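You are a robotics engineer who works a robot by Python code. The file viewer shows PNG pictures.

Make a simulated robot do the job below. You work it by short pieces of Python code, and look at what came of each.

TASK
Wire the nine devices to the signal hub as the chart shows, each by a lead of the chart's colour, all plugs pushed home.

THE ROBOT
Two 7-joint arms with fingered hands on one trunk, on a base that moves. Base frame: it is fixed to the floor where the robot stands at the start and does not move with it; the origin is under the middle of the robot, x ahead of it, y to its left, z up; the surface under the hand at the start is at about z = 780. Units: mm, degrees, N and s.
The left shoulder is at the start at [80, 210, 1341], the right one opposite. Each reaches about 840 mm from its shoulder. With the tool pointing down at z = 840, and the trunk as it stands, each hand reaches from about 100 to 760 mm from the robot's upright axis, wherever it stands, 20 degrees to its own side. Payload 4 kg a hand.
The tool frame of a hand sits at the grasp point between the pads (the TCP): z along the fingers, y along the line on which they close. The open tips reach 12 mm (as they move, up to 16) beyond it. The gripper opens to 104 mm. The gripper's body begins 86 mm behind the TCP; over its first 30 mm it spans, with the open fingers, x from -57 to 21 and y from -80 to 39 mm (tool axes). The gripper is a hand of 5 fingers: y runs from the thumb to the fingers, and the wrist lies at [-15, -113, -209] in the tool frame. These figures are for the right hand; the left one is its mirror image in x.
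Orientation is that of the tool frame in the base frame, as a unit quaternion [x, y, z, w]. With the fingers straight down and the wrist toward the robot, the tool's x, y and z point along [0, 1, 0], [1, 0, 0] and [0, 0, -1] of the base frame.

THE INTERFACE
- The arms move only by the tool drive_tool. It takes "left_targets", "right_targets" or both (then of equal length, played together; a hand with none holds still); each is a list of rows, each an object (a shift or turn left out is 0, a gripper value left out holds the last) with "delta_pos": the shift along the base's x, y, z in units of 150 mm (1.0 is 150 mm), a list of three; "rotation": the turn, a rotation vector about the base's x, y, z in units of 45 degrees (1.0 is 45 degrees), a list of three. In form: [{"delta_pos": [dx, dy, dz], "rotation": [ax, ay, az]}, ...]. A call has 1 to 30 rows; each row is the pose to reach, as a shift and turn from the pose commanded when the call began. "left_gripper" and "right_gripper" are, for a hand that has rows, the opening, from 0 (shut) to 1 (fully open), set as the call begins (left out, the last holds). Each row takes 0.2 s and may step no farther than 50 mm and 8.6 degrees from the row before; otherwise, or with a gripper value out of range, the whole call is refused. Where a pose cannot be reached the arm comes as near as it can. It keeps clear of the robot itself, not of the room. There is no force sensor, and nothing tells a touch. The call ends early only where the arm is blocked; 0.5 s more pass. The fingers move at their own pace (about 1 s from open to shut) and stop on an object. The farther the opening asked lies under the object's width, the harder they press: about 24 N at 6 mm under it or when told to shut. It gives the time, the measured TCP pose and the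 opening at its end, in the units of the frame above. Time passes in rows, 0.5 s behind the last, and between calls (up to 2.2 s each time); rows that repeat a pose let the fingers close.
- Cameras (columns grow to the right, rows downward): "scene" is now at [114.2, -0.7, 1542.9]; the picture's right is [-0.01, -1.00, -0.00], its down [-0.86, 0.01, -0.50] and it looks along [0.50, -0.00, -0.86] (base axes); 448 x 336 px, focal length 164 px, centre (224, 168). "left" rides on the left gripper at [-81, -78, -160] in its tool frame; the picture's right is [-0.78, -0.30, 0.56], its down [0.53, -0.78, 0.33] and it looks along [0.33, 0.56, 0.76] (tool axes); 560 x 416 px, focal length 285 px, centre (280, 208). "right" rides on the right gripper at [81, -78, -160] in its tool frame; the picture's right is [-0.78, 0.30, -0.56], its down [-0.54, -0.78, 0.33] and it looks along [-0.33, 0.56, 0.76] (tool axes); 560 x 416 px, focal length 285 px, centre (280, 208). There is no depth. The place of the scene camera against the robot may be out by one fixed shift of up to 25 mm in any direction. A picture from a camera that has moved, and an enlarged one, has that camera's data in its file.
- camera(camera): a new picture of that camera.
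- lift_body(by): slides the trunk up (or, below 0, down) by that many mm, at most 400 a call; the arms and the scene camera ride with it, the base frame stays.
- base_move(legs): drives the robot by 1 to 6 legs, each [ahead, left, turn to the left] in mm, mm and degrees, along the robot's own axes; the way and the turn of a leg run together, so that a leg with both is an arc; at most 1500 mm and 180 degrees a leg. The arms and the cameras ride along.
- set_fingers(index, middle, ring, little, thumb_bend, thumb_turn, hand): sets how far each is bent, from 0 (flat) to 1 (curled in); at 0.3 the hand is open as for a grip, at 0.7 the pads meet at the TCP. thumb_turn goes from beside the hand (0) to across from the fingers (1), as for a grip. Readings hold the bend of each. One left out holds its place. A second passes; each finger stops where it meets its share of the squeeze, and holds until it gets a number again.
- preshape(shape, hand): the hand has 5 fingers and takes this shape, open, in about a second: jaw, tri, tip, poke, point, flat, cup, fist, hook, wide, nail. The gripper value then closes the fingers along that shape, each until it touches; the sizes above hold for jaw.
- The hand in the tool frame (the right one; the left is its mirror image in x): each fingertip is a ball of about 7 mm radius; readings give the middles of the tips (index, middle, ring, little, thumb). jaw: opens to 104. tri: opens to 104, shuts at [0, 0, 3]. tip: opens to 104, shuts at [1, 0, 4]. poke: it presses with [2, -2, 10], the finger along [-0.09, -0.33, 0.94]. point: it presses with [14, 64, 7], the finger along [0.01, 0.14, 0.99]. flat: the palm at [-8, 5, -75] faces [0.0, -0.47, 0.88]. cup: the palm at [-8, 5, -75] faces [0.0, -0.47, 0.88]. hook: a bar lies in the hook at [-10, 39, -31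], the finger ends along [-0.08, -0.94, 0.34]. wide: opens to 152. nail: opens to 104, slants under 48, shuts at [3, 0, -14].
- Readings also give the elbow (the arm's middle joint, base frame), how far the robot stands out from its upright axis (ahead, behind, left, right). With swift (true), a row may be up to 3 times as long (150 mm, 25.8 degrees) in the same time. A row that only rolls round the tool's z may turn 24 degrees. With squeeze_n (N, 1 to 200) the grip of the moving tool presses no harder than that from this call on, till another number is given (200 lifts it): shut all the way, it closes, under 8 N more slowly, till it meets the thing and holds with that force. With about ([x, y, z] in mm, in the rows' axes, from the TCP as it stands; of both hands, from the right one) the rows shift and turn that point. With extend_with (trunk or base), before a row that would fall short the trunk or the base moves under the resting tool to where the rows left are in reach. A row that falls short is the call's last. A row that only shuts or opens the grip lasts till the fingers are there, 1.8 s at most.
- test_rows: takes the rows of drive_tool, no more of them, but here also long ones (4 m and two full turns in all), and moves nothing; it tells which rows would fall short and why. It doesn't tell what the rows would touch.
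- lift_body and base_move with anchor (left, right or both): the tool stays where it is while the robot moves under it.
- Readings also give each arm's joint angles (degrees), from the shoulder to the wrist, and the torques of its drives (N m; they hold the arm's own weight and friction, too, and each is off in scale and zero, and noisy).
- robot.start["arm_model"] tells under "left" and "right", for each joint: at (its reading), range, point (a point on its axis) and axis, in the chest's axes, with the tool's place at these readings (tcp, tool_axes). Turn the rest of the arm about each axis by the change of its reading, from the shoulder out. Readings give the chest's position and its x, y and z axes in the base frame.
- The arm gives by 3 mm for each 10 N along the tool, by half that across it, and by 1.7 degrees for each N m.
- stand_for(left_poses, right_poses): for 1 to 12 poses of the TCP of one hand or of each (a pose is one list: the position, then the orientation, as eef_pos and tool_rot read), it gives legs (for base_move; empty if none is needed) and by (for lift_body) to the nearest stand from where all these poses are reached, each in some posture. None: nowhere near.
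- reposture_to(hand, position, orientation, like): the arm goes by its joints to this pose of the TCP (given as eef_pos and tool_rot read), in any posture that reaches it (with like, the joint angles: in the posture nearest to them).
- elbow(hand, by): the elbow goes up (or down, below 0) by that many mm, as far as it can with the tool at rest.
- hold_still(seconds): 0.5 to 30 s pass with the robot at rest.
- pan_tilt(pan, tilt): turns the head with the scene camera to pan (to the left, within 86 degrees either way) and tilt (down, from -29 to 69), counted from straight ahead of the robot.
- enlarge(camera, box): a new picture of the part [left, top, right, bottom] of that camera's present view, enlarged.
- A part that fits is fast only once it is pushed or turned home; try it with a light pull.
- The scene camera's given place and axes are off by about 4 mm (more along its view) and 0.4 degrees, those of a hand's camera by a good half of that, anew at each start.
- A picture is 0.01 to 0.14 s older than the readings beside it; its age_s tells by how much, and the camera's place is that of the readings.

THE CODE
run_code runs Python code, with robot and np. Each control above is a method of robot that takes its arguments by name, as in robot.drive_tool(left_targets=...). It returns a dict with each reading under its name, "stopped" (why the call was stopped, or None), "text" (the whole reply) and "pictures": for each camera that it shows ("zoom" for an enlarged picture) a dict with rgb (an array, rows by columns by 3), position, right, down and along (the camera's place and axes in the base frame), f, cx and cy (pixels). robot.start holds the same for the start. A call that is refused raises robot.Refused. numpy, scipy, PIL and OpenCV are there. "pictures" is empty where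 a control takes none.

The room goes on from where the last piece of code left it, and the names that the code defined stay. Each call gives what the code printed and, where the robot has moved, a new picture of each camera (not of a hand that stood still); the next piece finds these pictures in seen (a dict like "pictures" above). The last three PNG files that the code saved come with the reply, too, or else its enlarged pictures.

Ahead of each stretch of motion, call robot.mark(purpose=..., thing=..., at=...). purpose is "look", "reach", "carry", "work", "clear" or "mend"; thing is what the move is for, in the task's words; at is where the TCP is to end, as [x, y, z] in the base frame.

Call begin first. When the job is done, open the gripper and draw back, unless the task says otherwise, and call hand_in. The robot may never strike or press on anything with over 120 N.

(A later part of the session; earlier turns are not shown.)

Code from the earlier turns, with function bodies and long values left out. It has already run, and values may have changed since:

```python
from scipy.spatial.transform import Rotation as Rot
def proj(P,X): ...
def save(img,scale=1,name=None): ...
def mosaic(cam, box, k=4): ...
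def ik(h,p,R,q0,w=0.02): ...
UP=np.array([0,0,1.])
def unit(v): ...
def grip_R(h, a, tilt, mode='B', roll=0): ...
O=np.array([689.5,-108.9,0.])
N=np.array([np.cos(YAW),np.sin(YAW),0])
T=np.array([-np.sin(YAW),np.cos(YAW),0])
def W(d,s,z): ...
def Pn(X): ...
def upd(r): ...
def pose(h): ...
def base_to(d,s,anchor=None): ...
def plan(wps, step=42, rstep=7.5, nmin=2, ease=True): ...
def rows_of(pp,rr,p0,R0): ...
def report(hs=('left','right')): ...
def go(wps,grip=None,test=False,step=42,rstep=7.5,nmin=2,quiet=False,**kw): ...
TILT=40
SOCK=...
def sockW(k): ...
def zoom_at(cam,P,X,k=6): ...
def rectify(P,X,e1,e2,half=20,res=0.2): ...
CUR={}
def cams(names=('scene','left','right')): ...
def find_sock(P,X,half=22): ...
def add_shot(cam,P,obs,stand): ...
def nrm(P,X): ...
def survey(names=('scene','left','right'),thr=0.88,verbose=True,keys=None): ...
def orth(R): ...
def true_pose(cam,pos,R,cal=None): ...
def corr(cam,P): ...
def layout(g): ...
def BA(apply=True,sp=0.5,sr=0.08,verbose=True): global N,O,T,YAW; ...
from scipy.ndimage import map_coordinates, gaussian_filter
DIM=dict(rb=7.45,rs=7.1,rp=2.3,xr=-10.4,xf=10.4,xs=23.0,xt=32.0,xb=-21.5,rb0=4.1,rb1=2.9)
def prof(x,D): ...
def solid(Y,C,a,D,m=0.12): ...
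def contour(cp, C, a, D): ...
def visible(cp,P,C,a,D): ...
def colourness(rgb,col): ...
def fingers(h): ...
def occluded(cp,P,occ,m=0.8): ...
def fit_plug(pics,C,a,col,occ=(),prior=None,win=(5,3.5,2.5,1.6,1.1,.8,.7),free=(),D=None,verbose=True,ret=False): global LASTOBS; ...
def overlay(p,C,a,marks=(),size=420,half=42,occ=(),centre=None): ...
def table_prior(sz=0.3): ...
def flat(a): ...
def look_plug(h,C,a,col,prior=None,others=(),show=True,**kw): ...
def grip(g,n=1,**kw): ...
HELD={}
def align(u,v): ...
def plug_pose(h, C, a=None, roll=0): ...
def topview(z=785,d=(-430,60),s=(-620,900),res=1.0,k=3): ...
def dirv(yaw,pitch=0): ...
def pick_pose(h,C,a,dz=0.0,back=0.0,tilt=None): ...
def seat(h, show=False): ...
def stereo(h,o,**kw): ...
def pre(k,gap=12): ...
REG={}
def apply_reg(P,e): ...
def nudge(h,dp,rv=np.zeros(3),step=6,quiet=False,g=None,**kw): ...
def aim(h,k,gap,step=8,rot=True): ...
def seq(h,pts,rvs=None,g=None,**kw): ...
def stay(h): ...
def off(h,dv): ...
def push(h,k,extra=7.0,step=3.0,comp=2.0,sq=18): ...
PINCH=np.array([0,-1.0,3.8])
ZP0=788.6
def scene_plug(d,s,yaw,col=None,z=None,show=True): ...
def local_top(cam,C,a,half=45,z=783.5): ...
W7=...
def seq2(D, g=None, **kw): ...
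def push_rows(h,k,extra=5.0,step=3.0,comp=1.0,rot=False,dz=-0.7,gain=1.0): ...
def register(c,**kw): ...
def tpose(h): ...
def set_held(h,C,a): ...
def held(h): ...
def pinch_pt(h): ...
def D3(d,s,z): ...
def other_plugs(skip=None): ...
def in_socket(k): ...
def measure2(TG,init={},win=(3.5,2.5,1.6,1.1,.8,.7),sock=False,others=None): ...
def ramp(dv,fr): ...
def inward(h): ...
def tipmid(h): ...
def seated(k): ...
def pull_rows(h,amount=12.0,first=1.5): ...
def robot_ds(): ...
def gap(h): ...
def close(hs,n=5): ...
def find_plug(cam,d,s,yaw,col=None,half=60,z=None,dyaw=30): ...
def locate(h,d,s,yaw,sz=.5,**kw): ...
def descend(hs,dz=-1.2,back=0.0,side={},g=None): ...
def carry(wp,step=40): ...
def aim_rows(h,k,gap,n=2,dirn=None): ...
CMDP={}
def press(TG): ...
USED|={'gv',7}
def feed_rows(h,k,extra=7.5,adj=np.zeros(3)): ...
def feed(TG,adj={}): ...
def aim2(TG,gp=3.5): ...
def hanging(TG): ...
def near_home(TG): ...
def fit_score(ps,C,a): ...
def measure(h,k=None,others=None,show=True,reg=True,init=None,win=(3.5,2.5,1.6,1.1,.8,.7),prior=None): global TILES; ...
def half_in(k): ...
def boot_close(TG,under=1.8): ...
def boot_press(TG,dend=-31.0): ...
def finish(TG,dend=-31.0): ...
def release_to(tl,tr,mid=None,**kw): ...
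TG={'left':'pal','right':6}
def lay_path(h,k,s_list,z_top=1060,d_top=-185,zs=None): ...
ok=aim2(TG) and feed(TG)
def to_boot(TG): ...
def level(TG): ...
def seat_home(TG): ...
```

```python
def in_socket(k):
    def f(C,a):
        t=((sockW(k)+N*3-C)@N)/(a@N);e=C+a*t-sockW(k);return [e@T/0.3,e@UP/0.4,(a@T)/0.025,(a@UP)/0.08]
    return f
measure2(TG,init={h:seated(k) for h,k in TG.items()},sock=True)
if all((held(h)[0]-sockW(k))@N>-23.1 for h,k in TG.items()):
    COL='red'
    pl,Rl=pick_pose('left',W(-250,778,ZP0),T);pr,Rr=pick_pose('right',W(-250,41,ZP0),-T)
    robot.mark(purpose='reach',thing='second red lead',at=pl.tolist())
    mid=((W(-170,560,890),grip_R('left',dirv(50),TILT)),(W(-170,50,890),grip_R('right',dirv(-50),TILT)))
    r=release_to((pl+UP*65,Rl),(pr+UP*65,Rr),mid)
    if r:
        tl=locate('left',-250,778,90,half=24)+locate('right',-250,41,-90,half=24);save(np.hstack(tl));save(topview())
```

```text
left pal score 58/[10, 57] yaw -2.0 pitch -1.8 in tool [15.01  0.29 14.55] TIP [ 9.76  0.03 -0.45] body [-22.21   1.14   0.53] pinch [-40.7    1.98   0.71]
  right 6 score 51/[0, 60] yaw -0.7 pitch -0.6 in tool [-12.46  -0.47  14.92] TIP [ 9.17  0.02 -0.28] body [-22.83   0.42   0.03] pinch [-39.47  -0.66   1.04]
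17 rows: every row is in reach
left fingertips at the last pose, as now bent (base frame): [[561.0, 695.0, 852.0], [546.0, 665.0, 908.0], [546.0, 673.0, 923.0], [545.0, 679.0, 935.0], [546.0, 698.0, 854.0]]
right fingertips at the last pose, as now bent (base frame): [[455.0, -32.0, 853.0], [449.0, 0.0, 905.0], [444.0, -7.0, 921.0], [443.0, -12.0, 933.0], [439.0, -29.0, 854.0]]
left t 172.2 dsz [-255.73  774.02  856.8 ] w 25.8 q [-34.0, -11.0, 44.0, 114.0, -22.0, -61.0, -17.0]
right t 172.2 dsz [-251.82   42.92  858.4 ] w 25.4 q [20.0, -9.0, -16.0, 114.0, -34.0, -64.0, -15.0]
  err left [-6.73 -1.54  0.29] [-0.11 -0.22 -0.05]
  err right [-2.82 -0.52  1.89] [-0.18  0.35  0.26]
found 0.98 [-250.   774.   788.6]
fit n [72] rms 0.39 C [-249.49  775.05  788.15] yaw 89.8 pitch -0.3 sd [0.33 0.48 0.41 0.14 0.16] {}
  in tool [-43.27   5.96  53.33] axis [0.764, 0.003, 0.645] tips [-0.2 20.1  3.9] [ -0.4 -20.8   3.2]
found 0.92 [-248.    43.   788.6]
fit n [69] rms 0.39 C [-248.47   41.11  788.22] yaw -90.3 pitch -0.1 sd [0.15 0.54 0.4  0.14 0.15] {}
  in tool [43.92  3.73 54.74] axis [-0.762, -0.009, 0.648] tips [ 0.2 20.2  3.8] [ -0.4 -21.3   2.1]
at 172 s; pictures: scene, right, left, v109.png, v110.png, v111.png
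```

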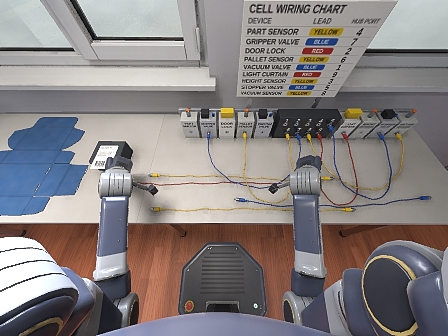

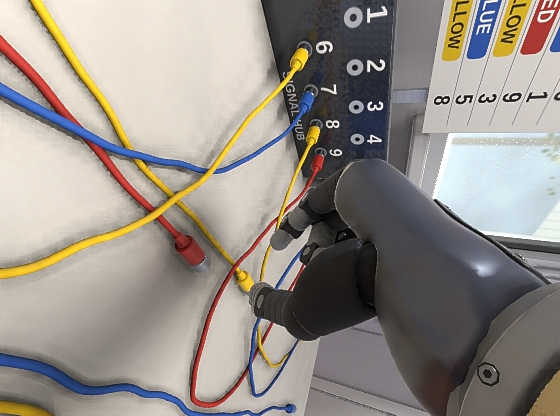

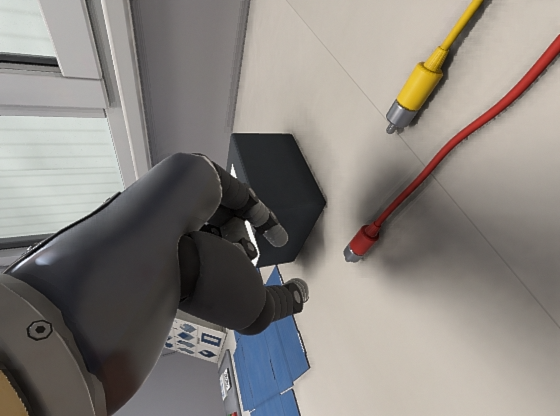

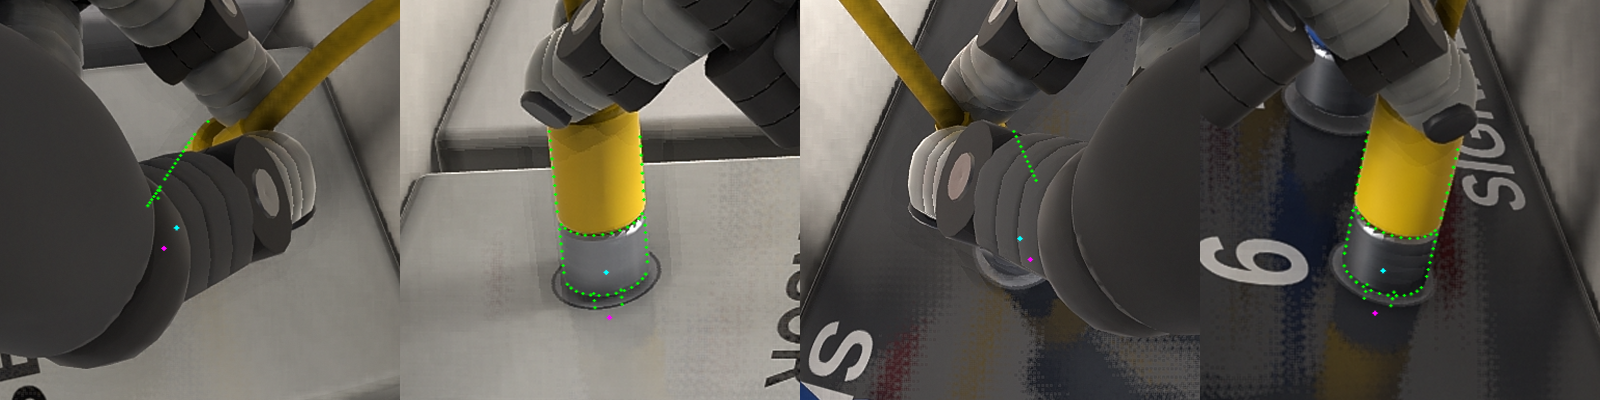

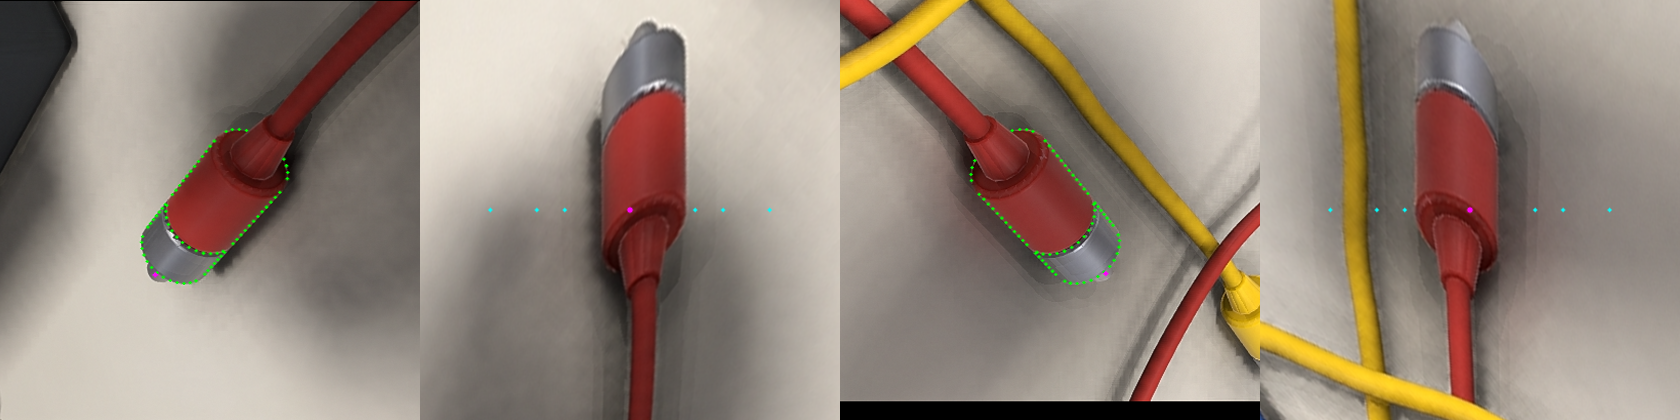

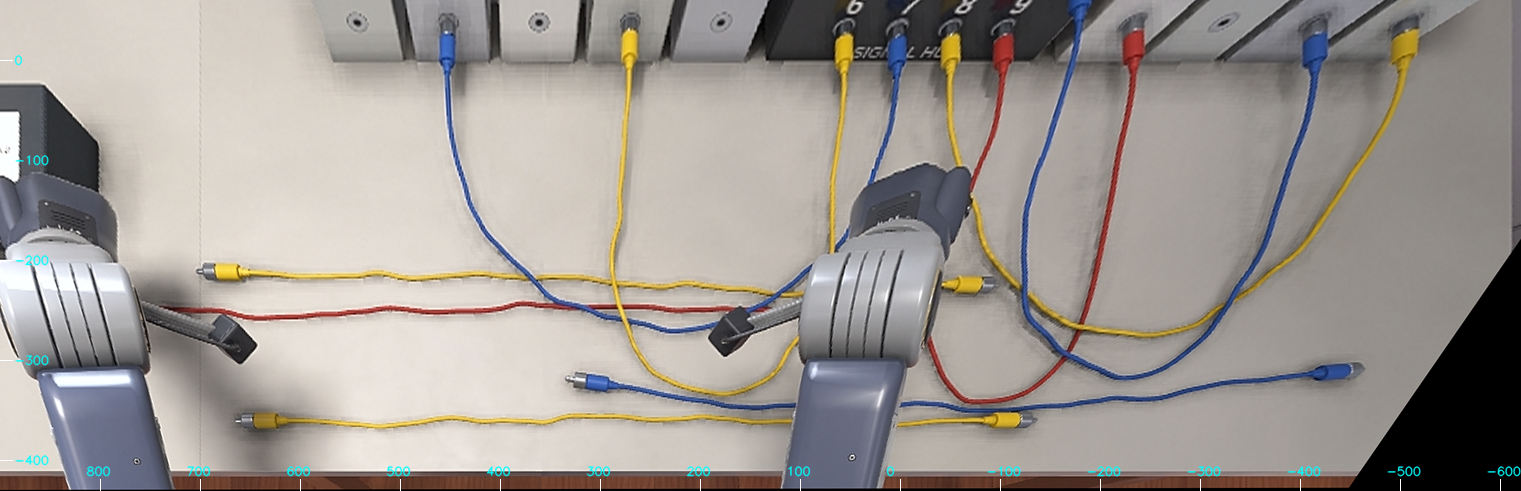

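```python
tiles=descend(['left','right'],back=1.0,dz=-0.8,side={'right':-1.0},g={'left':0.23,'right':0.215})
tiles+=close(['left','right'],n=4);save(np.hstack(tiles))
TG={'left':'door','right':2}
Cl,al=held('left');Cr,ar=held('right')
robot.mark(purpose='carry',thing='second red lead',at=W(-350,40,920).tolist())
if 21<gap('left')<28.5 and 21<gap('right')<28.5:
  for dd in(-355,-345,-335):
    wp={'left':[plug_pose('left',Cl+UP*25-T*3-N*3,al),plug_pose('left',W(-295,765,870),dirv(82)),plug_pose('left',W(dd,752,918),dirv(68))],
        'right':[plug_pose('right',Cr+UP*25-N*3,ar),plug_pose('right',W(-295,40,860),dirv(-82)),plug_pose('right',W(dd,36,915),dirv(-68))]}
    if carry(wp,35): save(mosaic('scene',[150,125,330,235],6));break
```

```text
left t 174.0 dsz [-247.68  771.6   791.  ] w 24.4 q [-36.0, -13.0, 41.0, 102.0, -27.0, -51.0, -6.0]
right t 174.0 dsz [-248.22   43.87  792.2 ] w 19.3 q [20.0, -12.0, -15.0, 103.0, -39.0, -52.0, -6.0]
  err left [ 0.82 -0.02  0.72] [ 0.17 -0.1  -0.29]
  err right [ 0.24 -0.68  1.86] [-0.15 -0.3  -0.08]
fit n [53] rms 0.33 C [-250.05  777.58  787.56] yaw 89.4 pitch 0.2 sd [0.69 1.   0.49 0.24 0.22] {}
  in tool [ 2.37 -2.42  6.47] axis [0.769, 0.002, 0.639] tips [ 0.5 18.3  4. ] [ -0.7 -20.6   2.4]
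  pinch - plug [ 1.39 -3.54  0.53]  vs earlier [ 0.83 -1.01 -0.07]
fit n [53] rms 0.35 C [-249.33   40.92  788.24] yaw -89.4 pitch -0.4 sd [0.34 1.17 0.49 0.25 0.23] {}
  in tool [ 0.27 -1.12  4.93] axis [-0.762, 0.017, 0.647] tips [-0.3 18.4  4. ] [ -0.5 -18.4   2.7]
  pinch - plug [0.11 0.52 1.04]  vs earlier [-0.75  0.32  1.06]
left t 175.5 dsz [-246.52  771.27  792.3 ] w 7.4 q [-36.0, -13.0, 41.0, 102.0, -27.0, -51.0, -6.0]
right t 175.5 dsz [-246.96   43.56  792.4 ] w 8.9 q [20.0, -12.0, -15.0, 103.0, -39.0, -52.0, -6.0]
fit n [37] rms 0.37 C [-245.49  777.55  787.65] yaw 88.6 pitch 0.2 sd [0.96 1.33 0.65 0.44 0.4 ] {}
  in tool [1.82 0.96 7.62] axis [0.767, 0.017, 0.642] tips [-1.4 12.5  4.3] [ -0.1 -12.3   2.8]
  gap 24.8
fit n [37] rms 0.42 C [-244.53   40.46  787.81] yaw -88.2 pitch -0.6 sd [0.48 1.47 0.62 0.33 0.3 ] {}
  in tool [0.6  2.41 5.51] axis [-0.758, 0.035, 0.652] tips [-0.2 12.8  3.6] [ -1.  -11.9   2.8]
  gap 24.7
6 rows: every row is in reach
left fingertips at the last pose, as now bent (base frame): [[461.0, 680.0, 917.0], [435.0, 665.0, 969.0], [436.0, 674.0, 985.0], [438.0, 678.0, 996.0], [440.0, 692.0, 919.0]]
right fingertips at the last pose, as now bent (base frame): [[356.0, -16.0, 914.0], [335.0, 10.0, 965.0], [333.0, 0.0, 981.0], [334.0, -5.0, 992.0], [333.0, -21.0, 915.0]]
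left t 177.8 dsz [-355.94  747.78  922.5 ] w 5.5 q [-30.0, -48.0, 48.0, 139.0, 17.0, -53.0, -29.0]
right t 177.8 dsz [-356.43   39.88  916.3 ] w 7.8 q [18.0, -32.0, 12.0, 141.0, 14.0, -58.0, -60.0]
  err left [-0.1  -0.07 -0.44] [-0.15  0.18  0.41]
  err right [-1.13  0.98 -3.52] [ 0.19  0.08 -0.03]
gaps 25.4 24.6
at 178 s; pictures: scene, right, left, v112.png, v113.png
```

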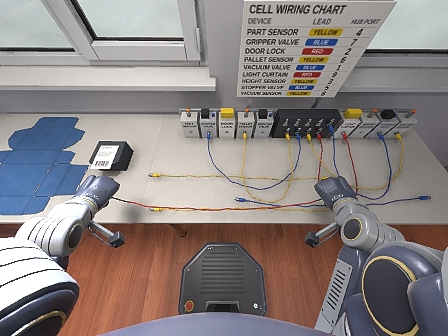

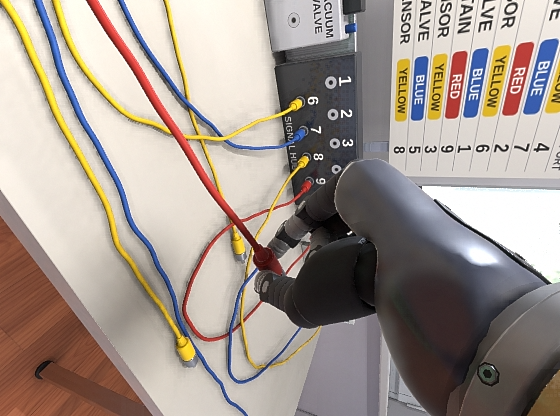

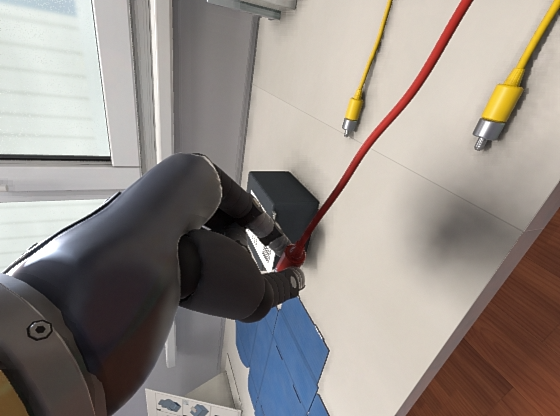

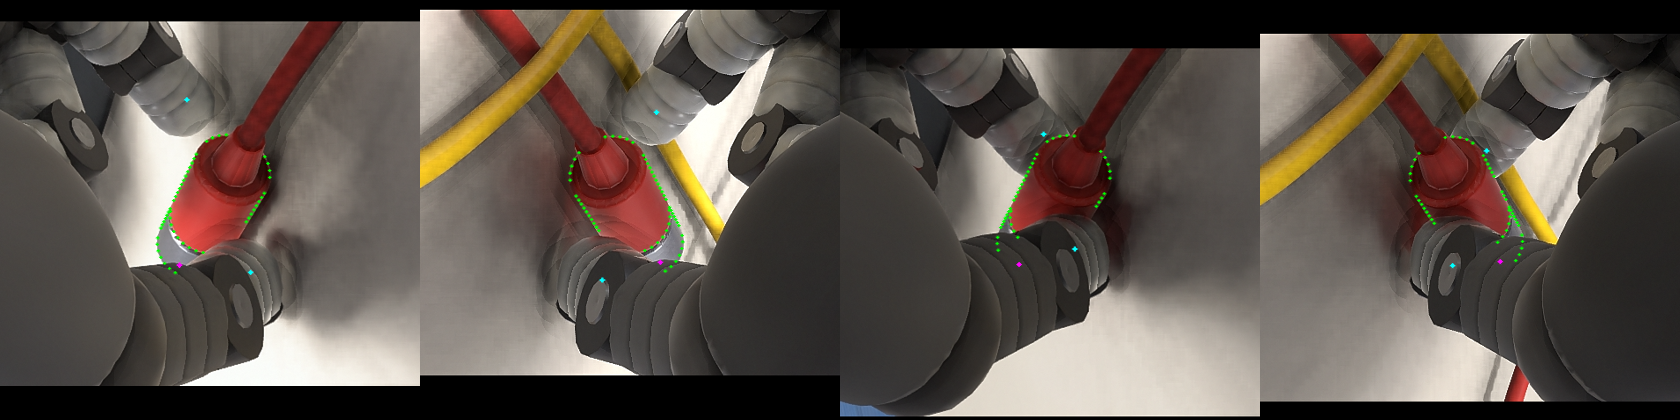

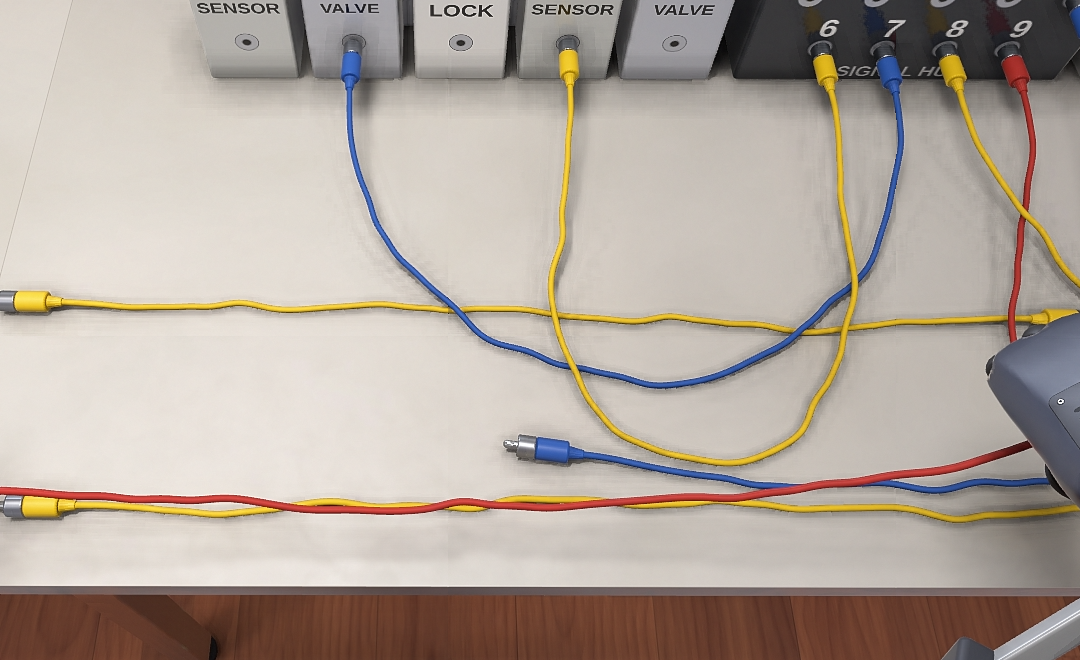

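```python
def over_path(h,k,p1,s2,z_top=1030,d_top=-175):
    sg=1 if h=='left' else -1;s_t,zt=SOCK[k]
    return [plug_pose(h,W(*p1),dirv(45*sg,8)),plug_pose(h,W(d_top-5,s2,z_top),dirv(10*sg,13)),plug_pose(h,W(-95,s_t,zt+65),dirv(0,6)),plug_pose(h,pre(k,13))]
wp={'left':over_path('left','door',(-260,715,1000),420),'right':over_path('right',2,(-260,42,1000),50,z_top=1045)}
robot.mark(purpose='carry',thing='second red lead',at=wp['left'][-1][0].tolist())
if carry(wp):
    measure2(TG,win=W7);save(topview())
```

```text
19 rows: every row is in reach
left fingertips at the last pose, as now bent (base frame): [[696.0, 245.0, 825.0], [668.0, 263.0, 880.0], [678.0, 264.0, 896.0], [684.0, 264.0, 907.0], [698.0, 270.0, 826.0]]
right fingertips at the last pose, as now bent (base frame): [[655.0, -39.0, 877.0], [622.0, -48.0, 931.0], [630.0, -52.0, 947.0], [636.0, -54.0, 959.0], [649.0, -63.0, 879.0]]
left t 184.2 dsz [-47.6  362.47 829.6 ] w 5.8 q [-20.0, 32.0, 8.0, 65.0, 30.0, -58.0, -97.0]
right t 184.2 dsz [-47.88  50.64 880.4 ] w 9.0 q [24.0, 42.0, 9.0, 60.0, 44.0, -90.0, -128.0]
  err left [ 1.56  0.7  -1.38] [ 0.4   0.3  -0.46]
  err right [-0.08 -0.17 -0.45] [0.01 0.05 0.05]
gaps 24.4 24.2
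  left door score 79/[37, 51] yaw 1.1 pitch 1.9 in tool [-1.13 -1.57  7.91] TIP [-11.71   1.84  -2.14] body [-43.69   1.25  -3.23] pinch [-45.22   0.64   0.74]
  right 2 score 77/[38, 51] yaw -0.4 pitch 3.5 in tool [-0.04  1.58  5.35] TIP [-12.39   1.14   1.79] body [-44.33   1.34  -0.14] pinch [-45.39  -1.2    1.06]
at 184 s; pictures: scene, right, left, v114.png, v115.png
```

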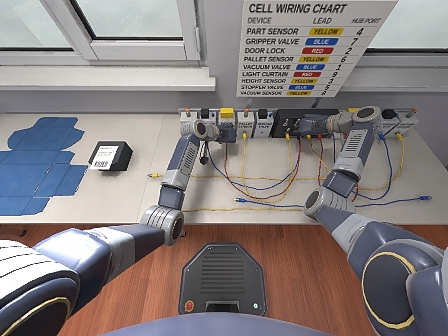

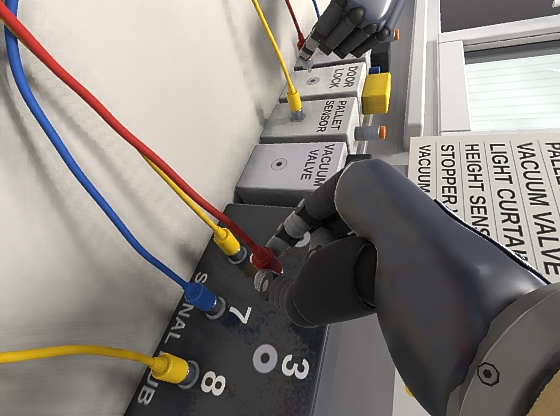

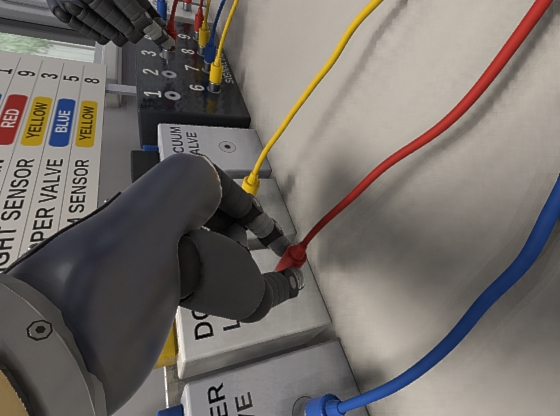

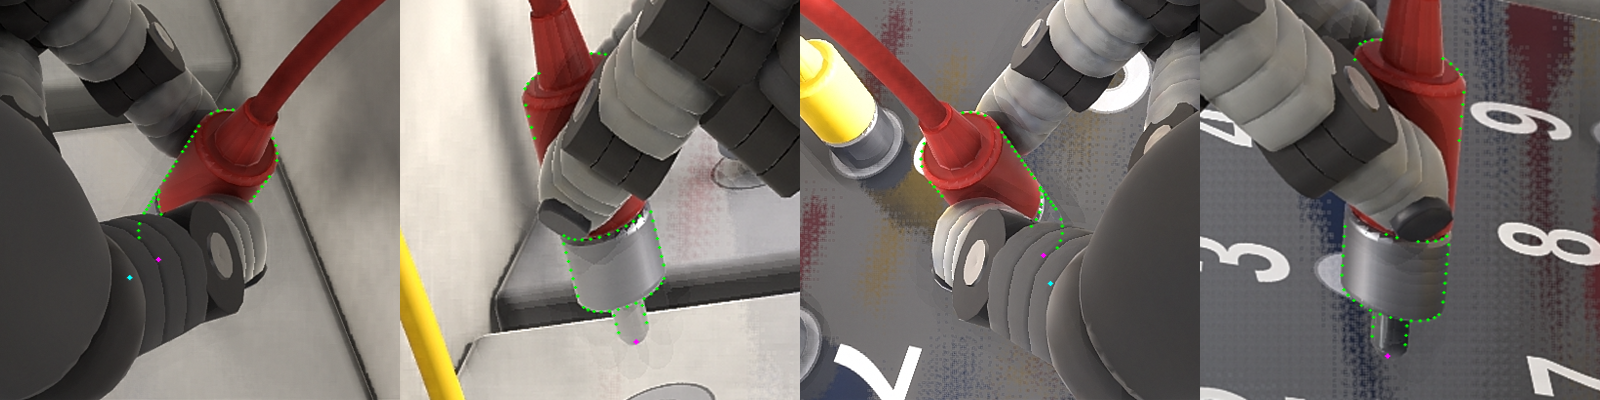

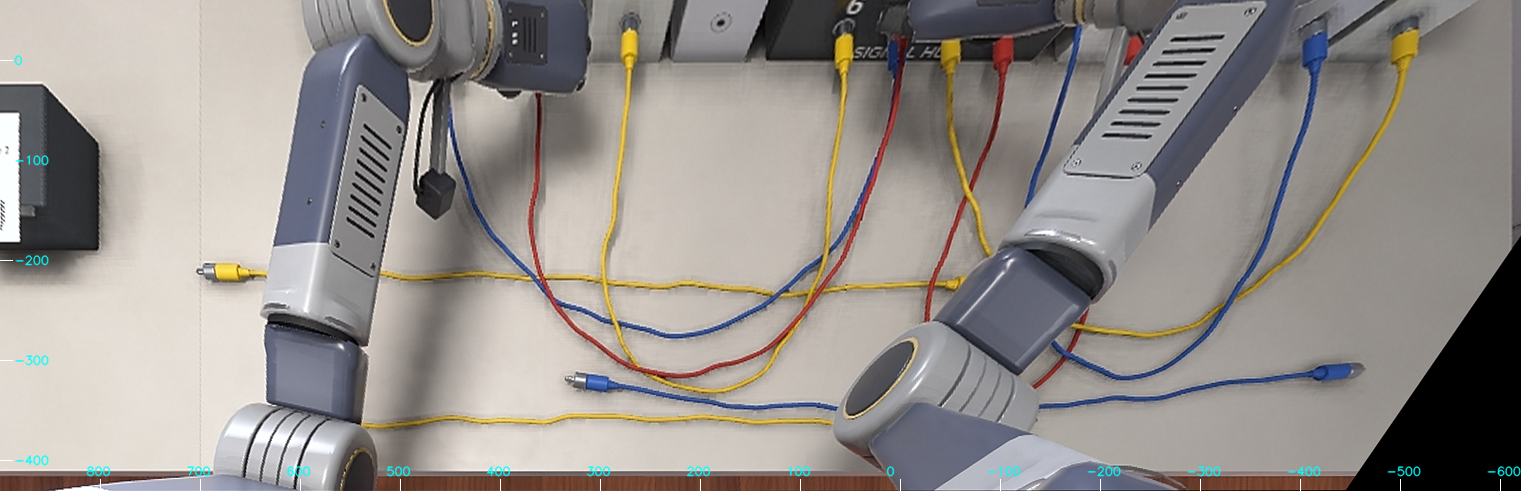

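```python
robot.mark(purpose='work',thing='red lead plugs into door lock and hub port 2',at=(sockW('door')-N*24+UP*4).tolist())
ok=aim2(TG) and feed(TG);print(ok)
```

```text
left t 185.1 asked [ 8.4  -1.18  3.35] moved [ 8.29 -1.99  3.5 ] tq [-0.4, 10.45, -0.2, 8.31, 0.36, 0.57, 0.2] [-1.2, 11.3, 4.5] [0.5, -13.1, 3.0]
right t 185.1 asked [ 9.1  -1.36  0.34] moved [10.68 -2.43  1.1 ] tq [0.63, 19.31, 0.58, 6.12, 0.96, 0.1, 0.09] [0.6, 13.0, 4.6] [-0.1, -11.2, 2.8]
  left door score 79/[38, 50] yaw 0.3 pitch 0.5 in tool [-1.34 -0.77  6.34] TIP [-4.4  -0.44  1.19] body [-36.4   -0.63   0.93] pinch [-36.77  -0.42   3.78]
  right 2 score 70/[37, 46] yaw -0.8 pitch 0.3 in tool [1.25 0.16 4.94] TIP [-3.42 -0.62  0.66] body [-35.41  -0.16   0.52] pinch [-35.05  -1.33   2.16]
left t 186.9 asked [17.4   1.59 -1.38] moved [12.31  0.85 -0.8 ] tq [1.33, 12.5, 0.51, 10.03, -0.02, 2.44, -0.13] [-1.2, 11.1, 3.6] [-1.7, -12.4, 3.3]
right t 186.9 asked [16.42 -0.75 -0.94] moved [10.36  2.37 -1.8 ] tq [-0.15, 24.85, 1.31, 6.99, 1.17, 1.5, -0.33] [1.0, 12.7, 4.7] [2.3, -10.0, 3.2]
  left door score 72/[34, 47] yaw 0.9 pitch 1.8 in tool [-5.16 -0.88  6.19] TIP [ 4.55  0.1  -0.08] body [-27.43  -0.41  -1.06] pinch [-24.56  -0.38   3.85]
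  right 2 score 75/[38, 49] yaw -4.1 pitch 5.4 in tool [4.29 0.56 4.39] TIP [ 4.17 -0.88 -0.19] body [-27.61   1.4   -3.21] pinch [-24.42  -0.27  -0.34]
True
at 187 s; pictures: scene, right, left, v116.png, v117.png
```

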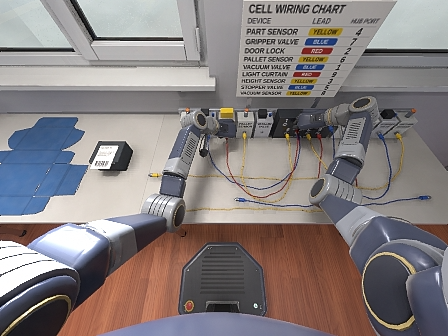

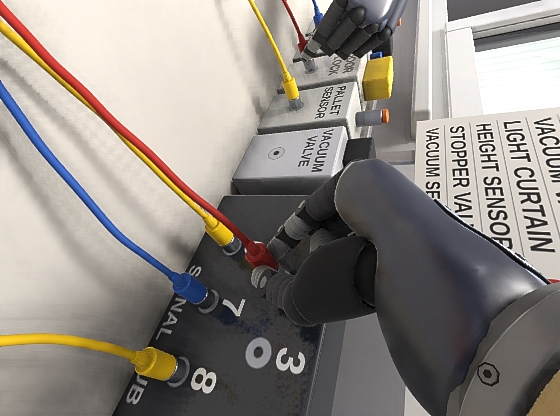

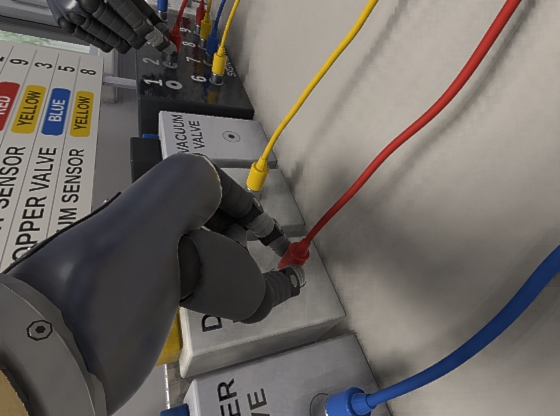

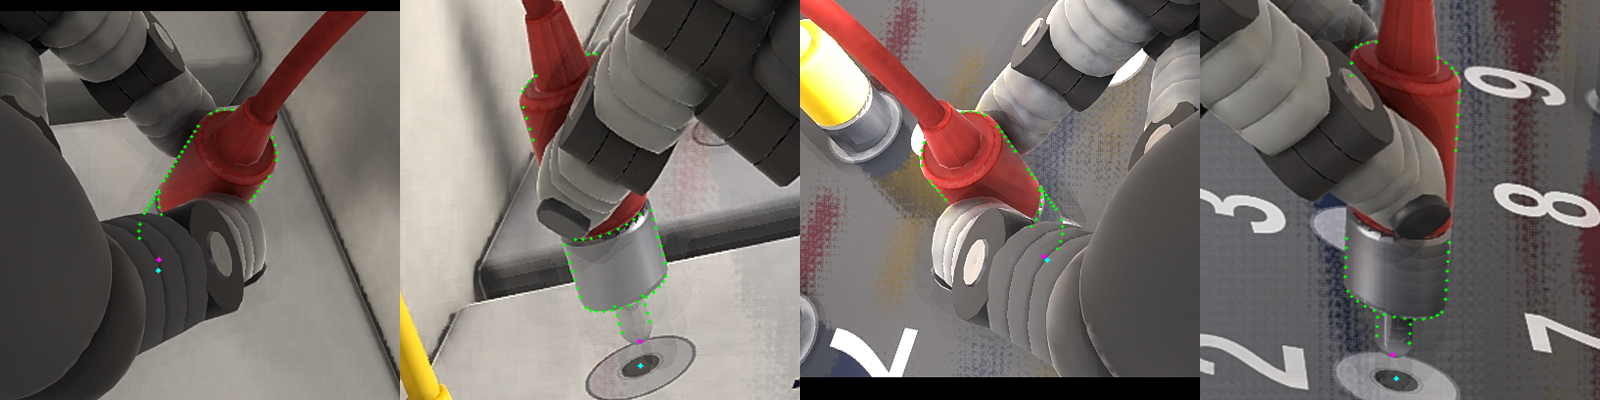

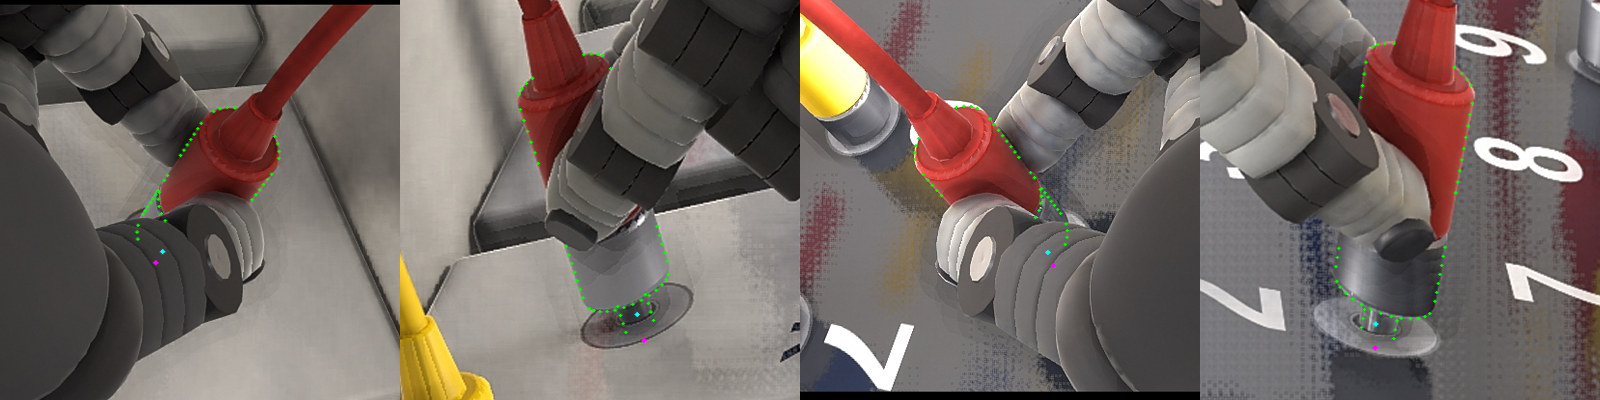

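```python
def finish(TG,dend=-31.0):
    D={}
    for h,k in TG.items():
        e=held(h)[0]-sockW(k);d=e@N;lat=-(e-N*d)*1.1;o=inward(h)*0.6
        amount=dend-(pinch_pt(h)-sockW(k))@N+(6.5 if h=='left' else 5.0)
        first=[lat+N*1.5,lat+N*3] if d<-22.9 else ([lat+N*1.0] if d<-22.5 else [])
        D[h]=(first+[lat-N*amount*.35,lat-N*amount*.7+o,lat-N*amount+o],None)
    seq2(D)
    measure2(TG,init={h:seated(k) for h,k in TG.items()},sock=True)
    return all((held(h)[0]-sockW(k))@N>-23.1 for h,k in TG.items())
print(seat_home(TG))
```

```text
left t 188.1 asked [-26.93  -1.17  -7.6 ] moved [-22.2   -0.32  -9.4 ] tq [-0.17, 10.29, -0.69, 8.82, 0.28, 0.37, 0.25] [0.1, 18.1, 5.7] [-0.2, -19.4, 3.2]
right t 188.1 asked [-27.66   2.08  -6.42] moved [-21.79  -1.06  -6.2 ] tq [0.42, 18.47, 0.54, 6.39, 0.76, 0.0, 0.09] [1.0, 17.3, 4.3] [1.0, -19.5, 3.3]
  left door score 75/[22, 61] yaw -1.1 pitch 4.2 in tool [18.23 -2.38 12.  ] TIP [ 4.47 -0.   -0.12] body [-27.44   0.63  -2.45] pinch [-47.09  -0.57  -6.2 ]
  right 2 score 83/[37, 60] yaw -2.0 pitch 6.1 in tool [-16.73   1.94  12.39] TIP [ 3.77  0.18 -0.06] body [-28.02   1.31  -3.47] pinch [-46.78  -1.02  -5.73]
left t 189.6 asked [0.7  0.57 5.4 ] moved [1.35 1.11 5.6 ] tq [-1.46, 9.71, -1.14, 8.04, 0.5, 0.06, 0.36] [-7.8, 2.9, 4.4] [-1.9, -9.5, 3.1]
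right t 189.6 asked [-0.12  1.02  4.93] moved [-1.19  1.84  7.  ] tq [0.08, 19.27, 0.4, 6.17, 0.92, 0.15, 0.07] [1.5, 6.1, 4.6] [1.0, -9.4, 3.3]
  left door score 81/[12, 79] yaw -2.4 pitch -1.0 in tool [15.1  -1.5  12.71] TIP [4.43 0.09 0.03] body [-27.53   1.43   0.61] pinch [-45.01   1.01  -0.75]
  right 2 score 68/[7, 67] yaw -0.5 pitch -1.2 in tool [-14.95  -0.49  14.02] TIP [ 3.45 -0.01  0.  ] body [-28.55   0.27   0.68] pinch [-46.66   0.39   0.75]
left t 191.0 asked [14.01 -1.43 -0.55] moved [ 7.4  -2.12 -1.2 ] tq [0.43, 13.54, 0.07, 10.01, 0.3, 2.53, -0.14] [-7.8, 2.9, 4.4] [-1.9, -9.5, 3.1]
right t 191.0 asked [15.66 -0.27 -0.65] moved [ 9.28  1.5  -2.5 ] tq [-0.93, 25.5, 0.92, 8.21, 1.77, 2.26, -0.64] [1.7, 5.7, 4.4] [2.8, -10.8, 3.1]
  left door score 69/[10, 69] yaw 1.0 pitch -0.3 in tool [13.91 -2.55 10.9 ] TIP [ 8.9   0.04 -0.2 ] body [-23.1   -0.5   -0.04] pinch [-38.61  -1.89  -2.01]
  right 2 score 58/[7, 59] yaw 0.1 pitch -0.1 in tool [-14.64  -2.2   11.32] TIP [ 9.49 -0.06  0.11] body [-22.51  -0.14   0.15] pinch [-38.82   1.59  -1.68]
left t 192.4 asked [-14.11  -0.05   0.05] moved [-2.92  0.57  2.1 ] tq [-2.56, 7.18, -1.74, 7.9, 0.74, -1.5, 0.55] [-7.8, 2.9, 4.4] [-1.4, -9.4, 3.1]
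right t 192.4 asked [-12.82   0.75  -0.16] moved [-4.19 -1.04  1.5 ] tq [0.96, 17.26, 0.81, 5.89, 0.84, -0.57, 0.27] [1.7, 5.7, 4.4] [-0.9, -11.4, 3.0]
  left door score 69/[5, 76] yaw 1.9 pitch -4.6 in tool [16.74 -1.9  12.7 ] TIP [ 8.48  0.05 -0.41] body [-23.4   -1.01   2.17] pinch [-42.22  -1.87  -0.13]
  right 2 score 51/[3, 59] yaw 1.4 pitch -4.2 in tool [-16.45  -3.33  11.64] TIP [ 7.35 -0.22  1.5 ] body [-24.55  -1.02   3.83] pinch [-42.48   1.92   1.07]
False
at 193 s; pictures: scene, right, left, v119.png, v120.png, v121.png
```

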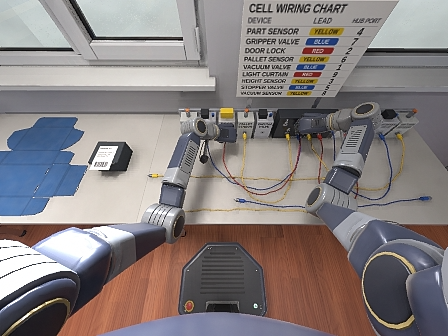

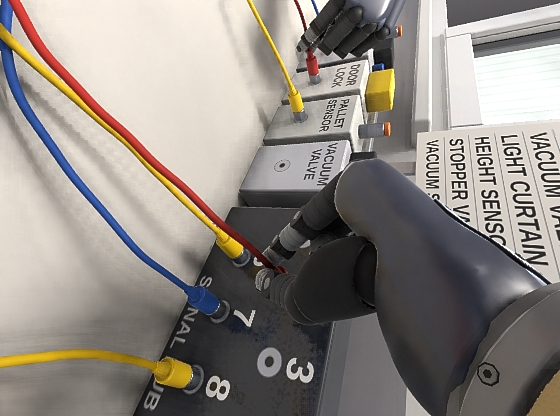

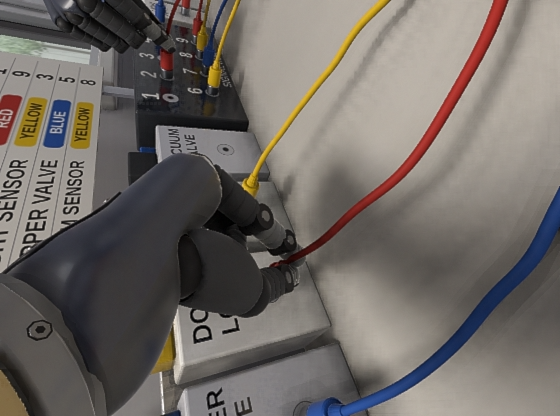

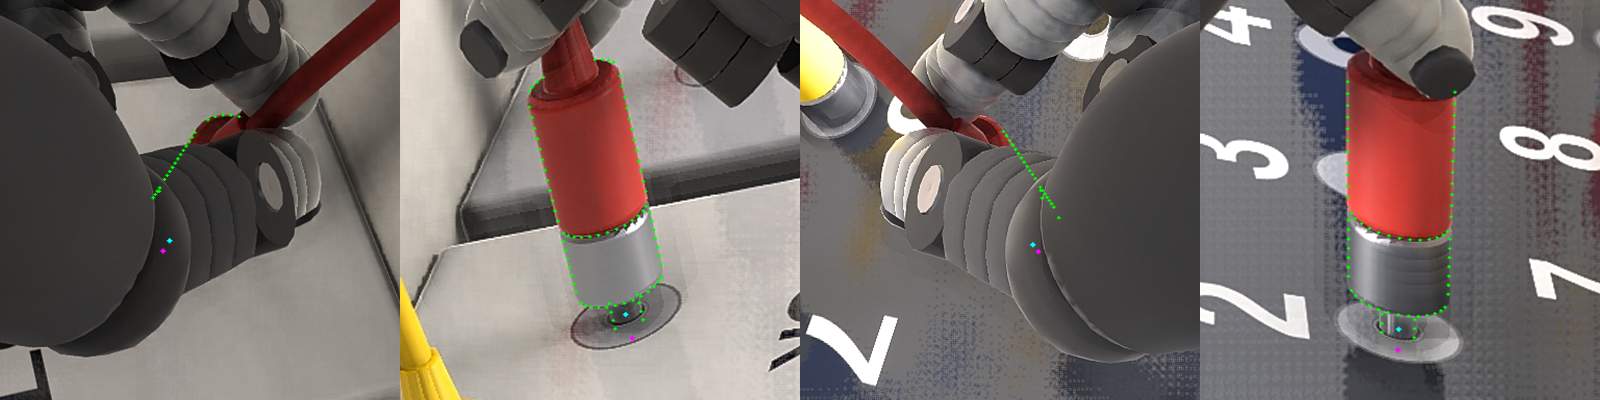

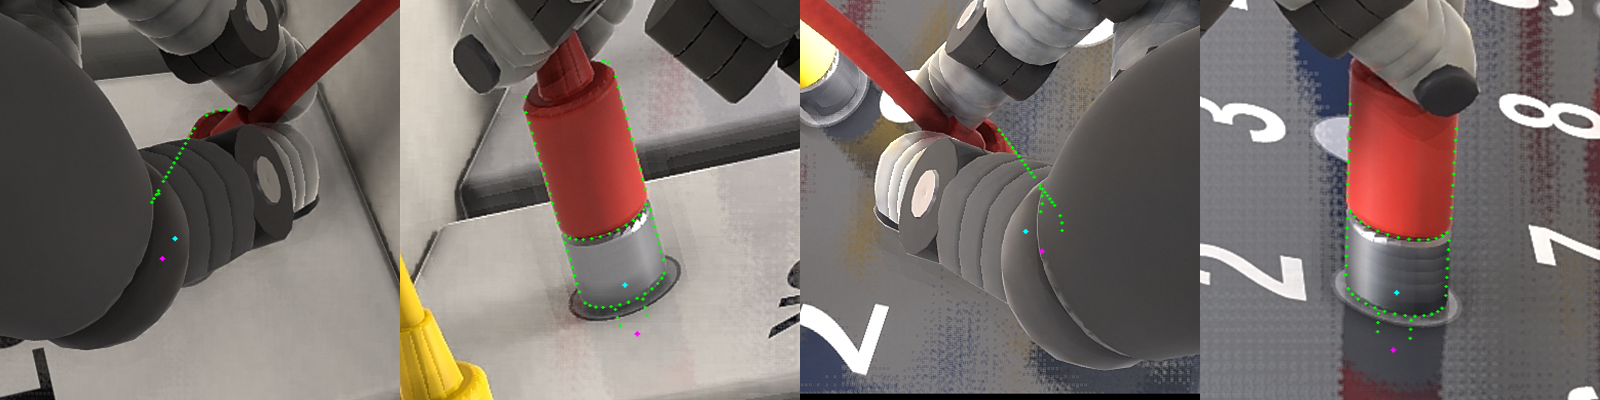

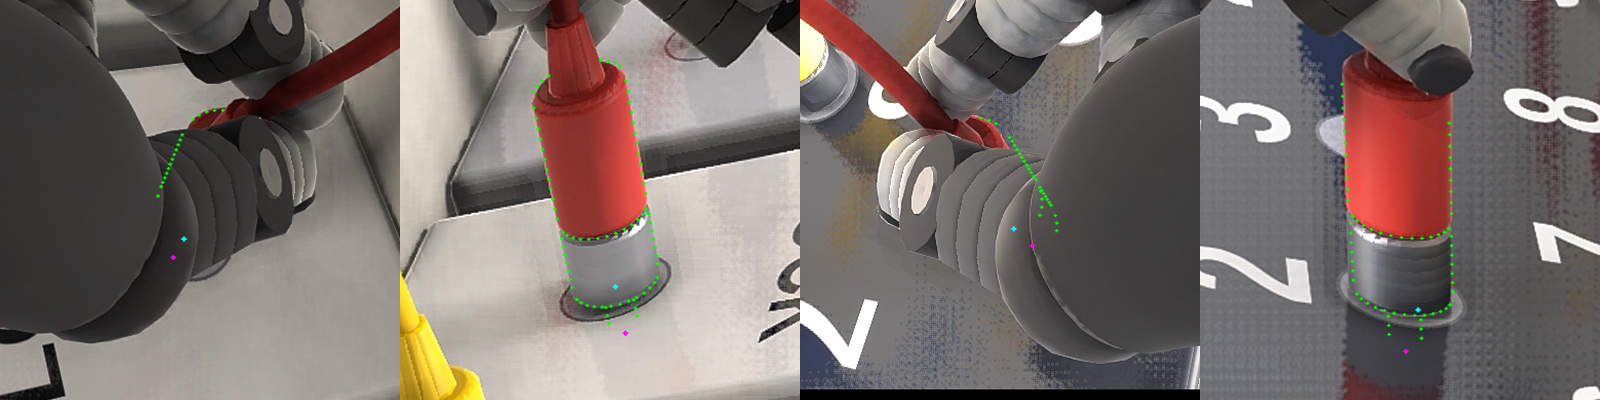

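```python
def ring_shift(P,k,C=None,a=None,occ=(),rng=5.0):
    X=sockW(k);ph=np.radians(np.arange(0,360,5));U=np.outer(np.cos(ph),T)+np.outer(np.sin(ph),UP);cp=P['position']
    vis=np.ones(len(ph),bool)
    for r in(8.6,10.5):
        Y=X+U*r;vis&=~occluded(cp,Y,occ,1.5)
        if C is not None:
            d=cp-Y;d/=np.linalg.norm(d,axis=1)[:,None];E=dict(DIM);E.update(rb=8.0,rs=7.9);vis&=~solid(Y[:,None]+d[:,None]*np.arange(.5,70,.7)[None,:,None],C,a,E,0).any(1)
    if vis.sum()<18: return None,0
    U=U[vis];im=gaussian_filter(np.sqrt(P['rgb'].astype(np.float32).mean(2)+5),.7)
    def score(G):
        def I(r): uv=proj(P,X+G[:,None,0:1]*T+G[:,None,1:2]*UP+U[None]*r)-.5;return map_coordinates(im,[uv[...,1],uv[...,0]],order=1,mode='nearest')
        v=(I(8.9)-I(10.2)) if isinstance(k,int) else (np.minimum(I(8.5),I(10.6))-I(9.55))
        return np.tanh(v/0.7).mean(1)
    c=np.zeros(2)
    for w,st in((rng,.3),(.45,.07)):
        g=np.arange(-w,w+1e-6,st);G=np.stack(np.meshgrid(g,g),-1).reshape(-1,2)+c;s=score(G);m=s>s.max()-0.02
        c=G[s.argmax()] if st>.1 else G[m].mean(0)
    return c[0]*T+c[1]*UP,s.max()
def measure(h,k=None,others=None,show=True,reg=True,init=None,win=(3.5,2.5,1.6,1.1,.8,.7),prior=None):
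    others=others or [('left' if h=='right' else 'right')]
    cs=[h]+list(others)
    if reg:
        for c in cs: register(c)
    C,a=init or held(h);occ=fingers(h)+other_plugs(k);ps=[];note=''
    for c in cs:
        p=apply_reg(corr(c,zoom_at(c,CUR[c],C+a*12,4 if c==h else (4.5 if np.linalg.norm(C-CUR[c]['position'])<380 else 6))),REG[c])
        if p is None: continue
        if c!=h and k is not None:
            sh,sc=ring_shift(p,k,C,a,occ)
            if sh is not None and sc>0.5: p['position']=p['position']-sh;note+=f' ring {Pn(O+sh)[1:]} {sc:.2f}'
            else: note+=f' no ring {sc:.2f}'
        ps.append(p)
    best=None;tip=C+a*30
    for dz,ds,w in((0,0,win),(-2,0,(2.5,1.9,1.6,1.1,.8,.7)),(1.5,0,(2.5,1.9,1.6,1.1,.8,.7)),(None,0,(1.9,1.6,1.1,.8,.7)),(None,1.3,(1.9,1.6,1.1,.8,.7)),(None,-1.3,(1.9,1.6,1.1,.8,.7))):
        if dz is None: C0=best[1]+T*ds;a0=unit(best[1]+best[2]*30-C0)
        else: C0=C+UP*dz;a0=unit(tip-C0)
        C1,a1=fit_plug(ps,C0,a0,COL,occ=occ,win=w,prior=prior,verbose=False);s=fit_score(ps,C1,a1)
        if best is None or s>best[0]: best=(s,C1,a1,[int(o[2].sum()) for o in LASTOBS])
    s,C,a,n=best;set_held(h,C,a);tip=C+a*DIM['xt']
    print(f'  {h} {k}{note} score {s:.0f}/{n} yaw {np.degrees(np.arctan2(a@T,a@N)):.1f} pitch {np.degrees(np.arcsin(a[2])):.1f} in tool',HELD[h][0],end=' ')
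    if k is not None: print('TIP',Pn(tip)-Pn(sockW(k)),'body',Pn(C)-Pn(sockW(k)),'pinch',Pn(pinch_pt(h))-Pn(sockW(k)))
    else: print()
    tl=[overlay(p,C,a,marks=[sockW(k)] if k is not None else [],occ=occ,size=400,half=36,centre=C+a*12) for p in ps]
    global TILES;TILES=tl
    if show: save(np.hstack(tl))
    return C,a
for c in('left','right'): register(c,store=False)
measure2(TG,init={h:seated(k) for h,k in TG.items()},sock=True)
```

```text
reg left [1, 'vv'] [ 0.56 -0.2  -0.08  0.05  0.01  0.12] rms 0.59
 reg right [3, 'vv'] [ 0.28  0.83  0.62  0.03 -0.07  0.08] rms 0.67
  left door no ring 0.29 score 71/[6, 74] yaw -0.1 pitch -4.0 in tool [15.44 -1.79 12.53] TIP [ 9.12  0.05 -0.39] body [-22.8    0.09   1.86] pinch [-40.45  -0.66   0.08]
  right 2 ring [ 0.06 -0.13] 0.99 score 67/[8, 67] yaw 0.2 pitch -2.4 in tool [-16.42  -2.36  14.75] TIP [ 9.17 -0.04 -0.02] body [-22.8   -0.15   1.34] pinch [-42.47   1.87   1.17]
at 193 s; pictures: v122.png
```

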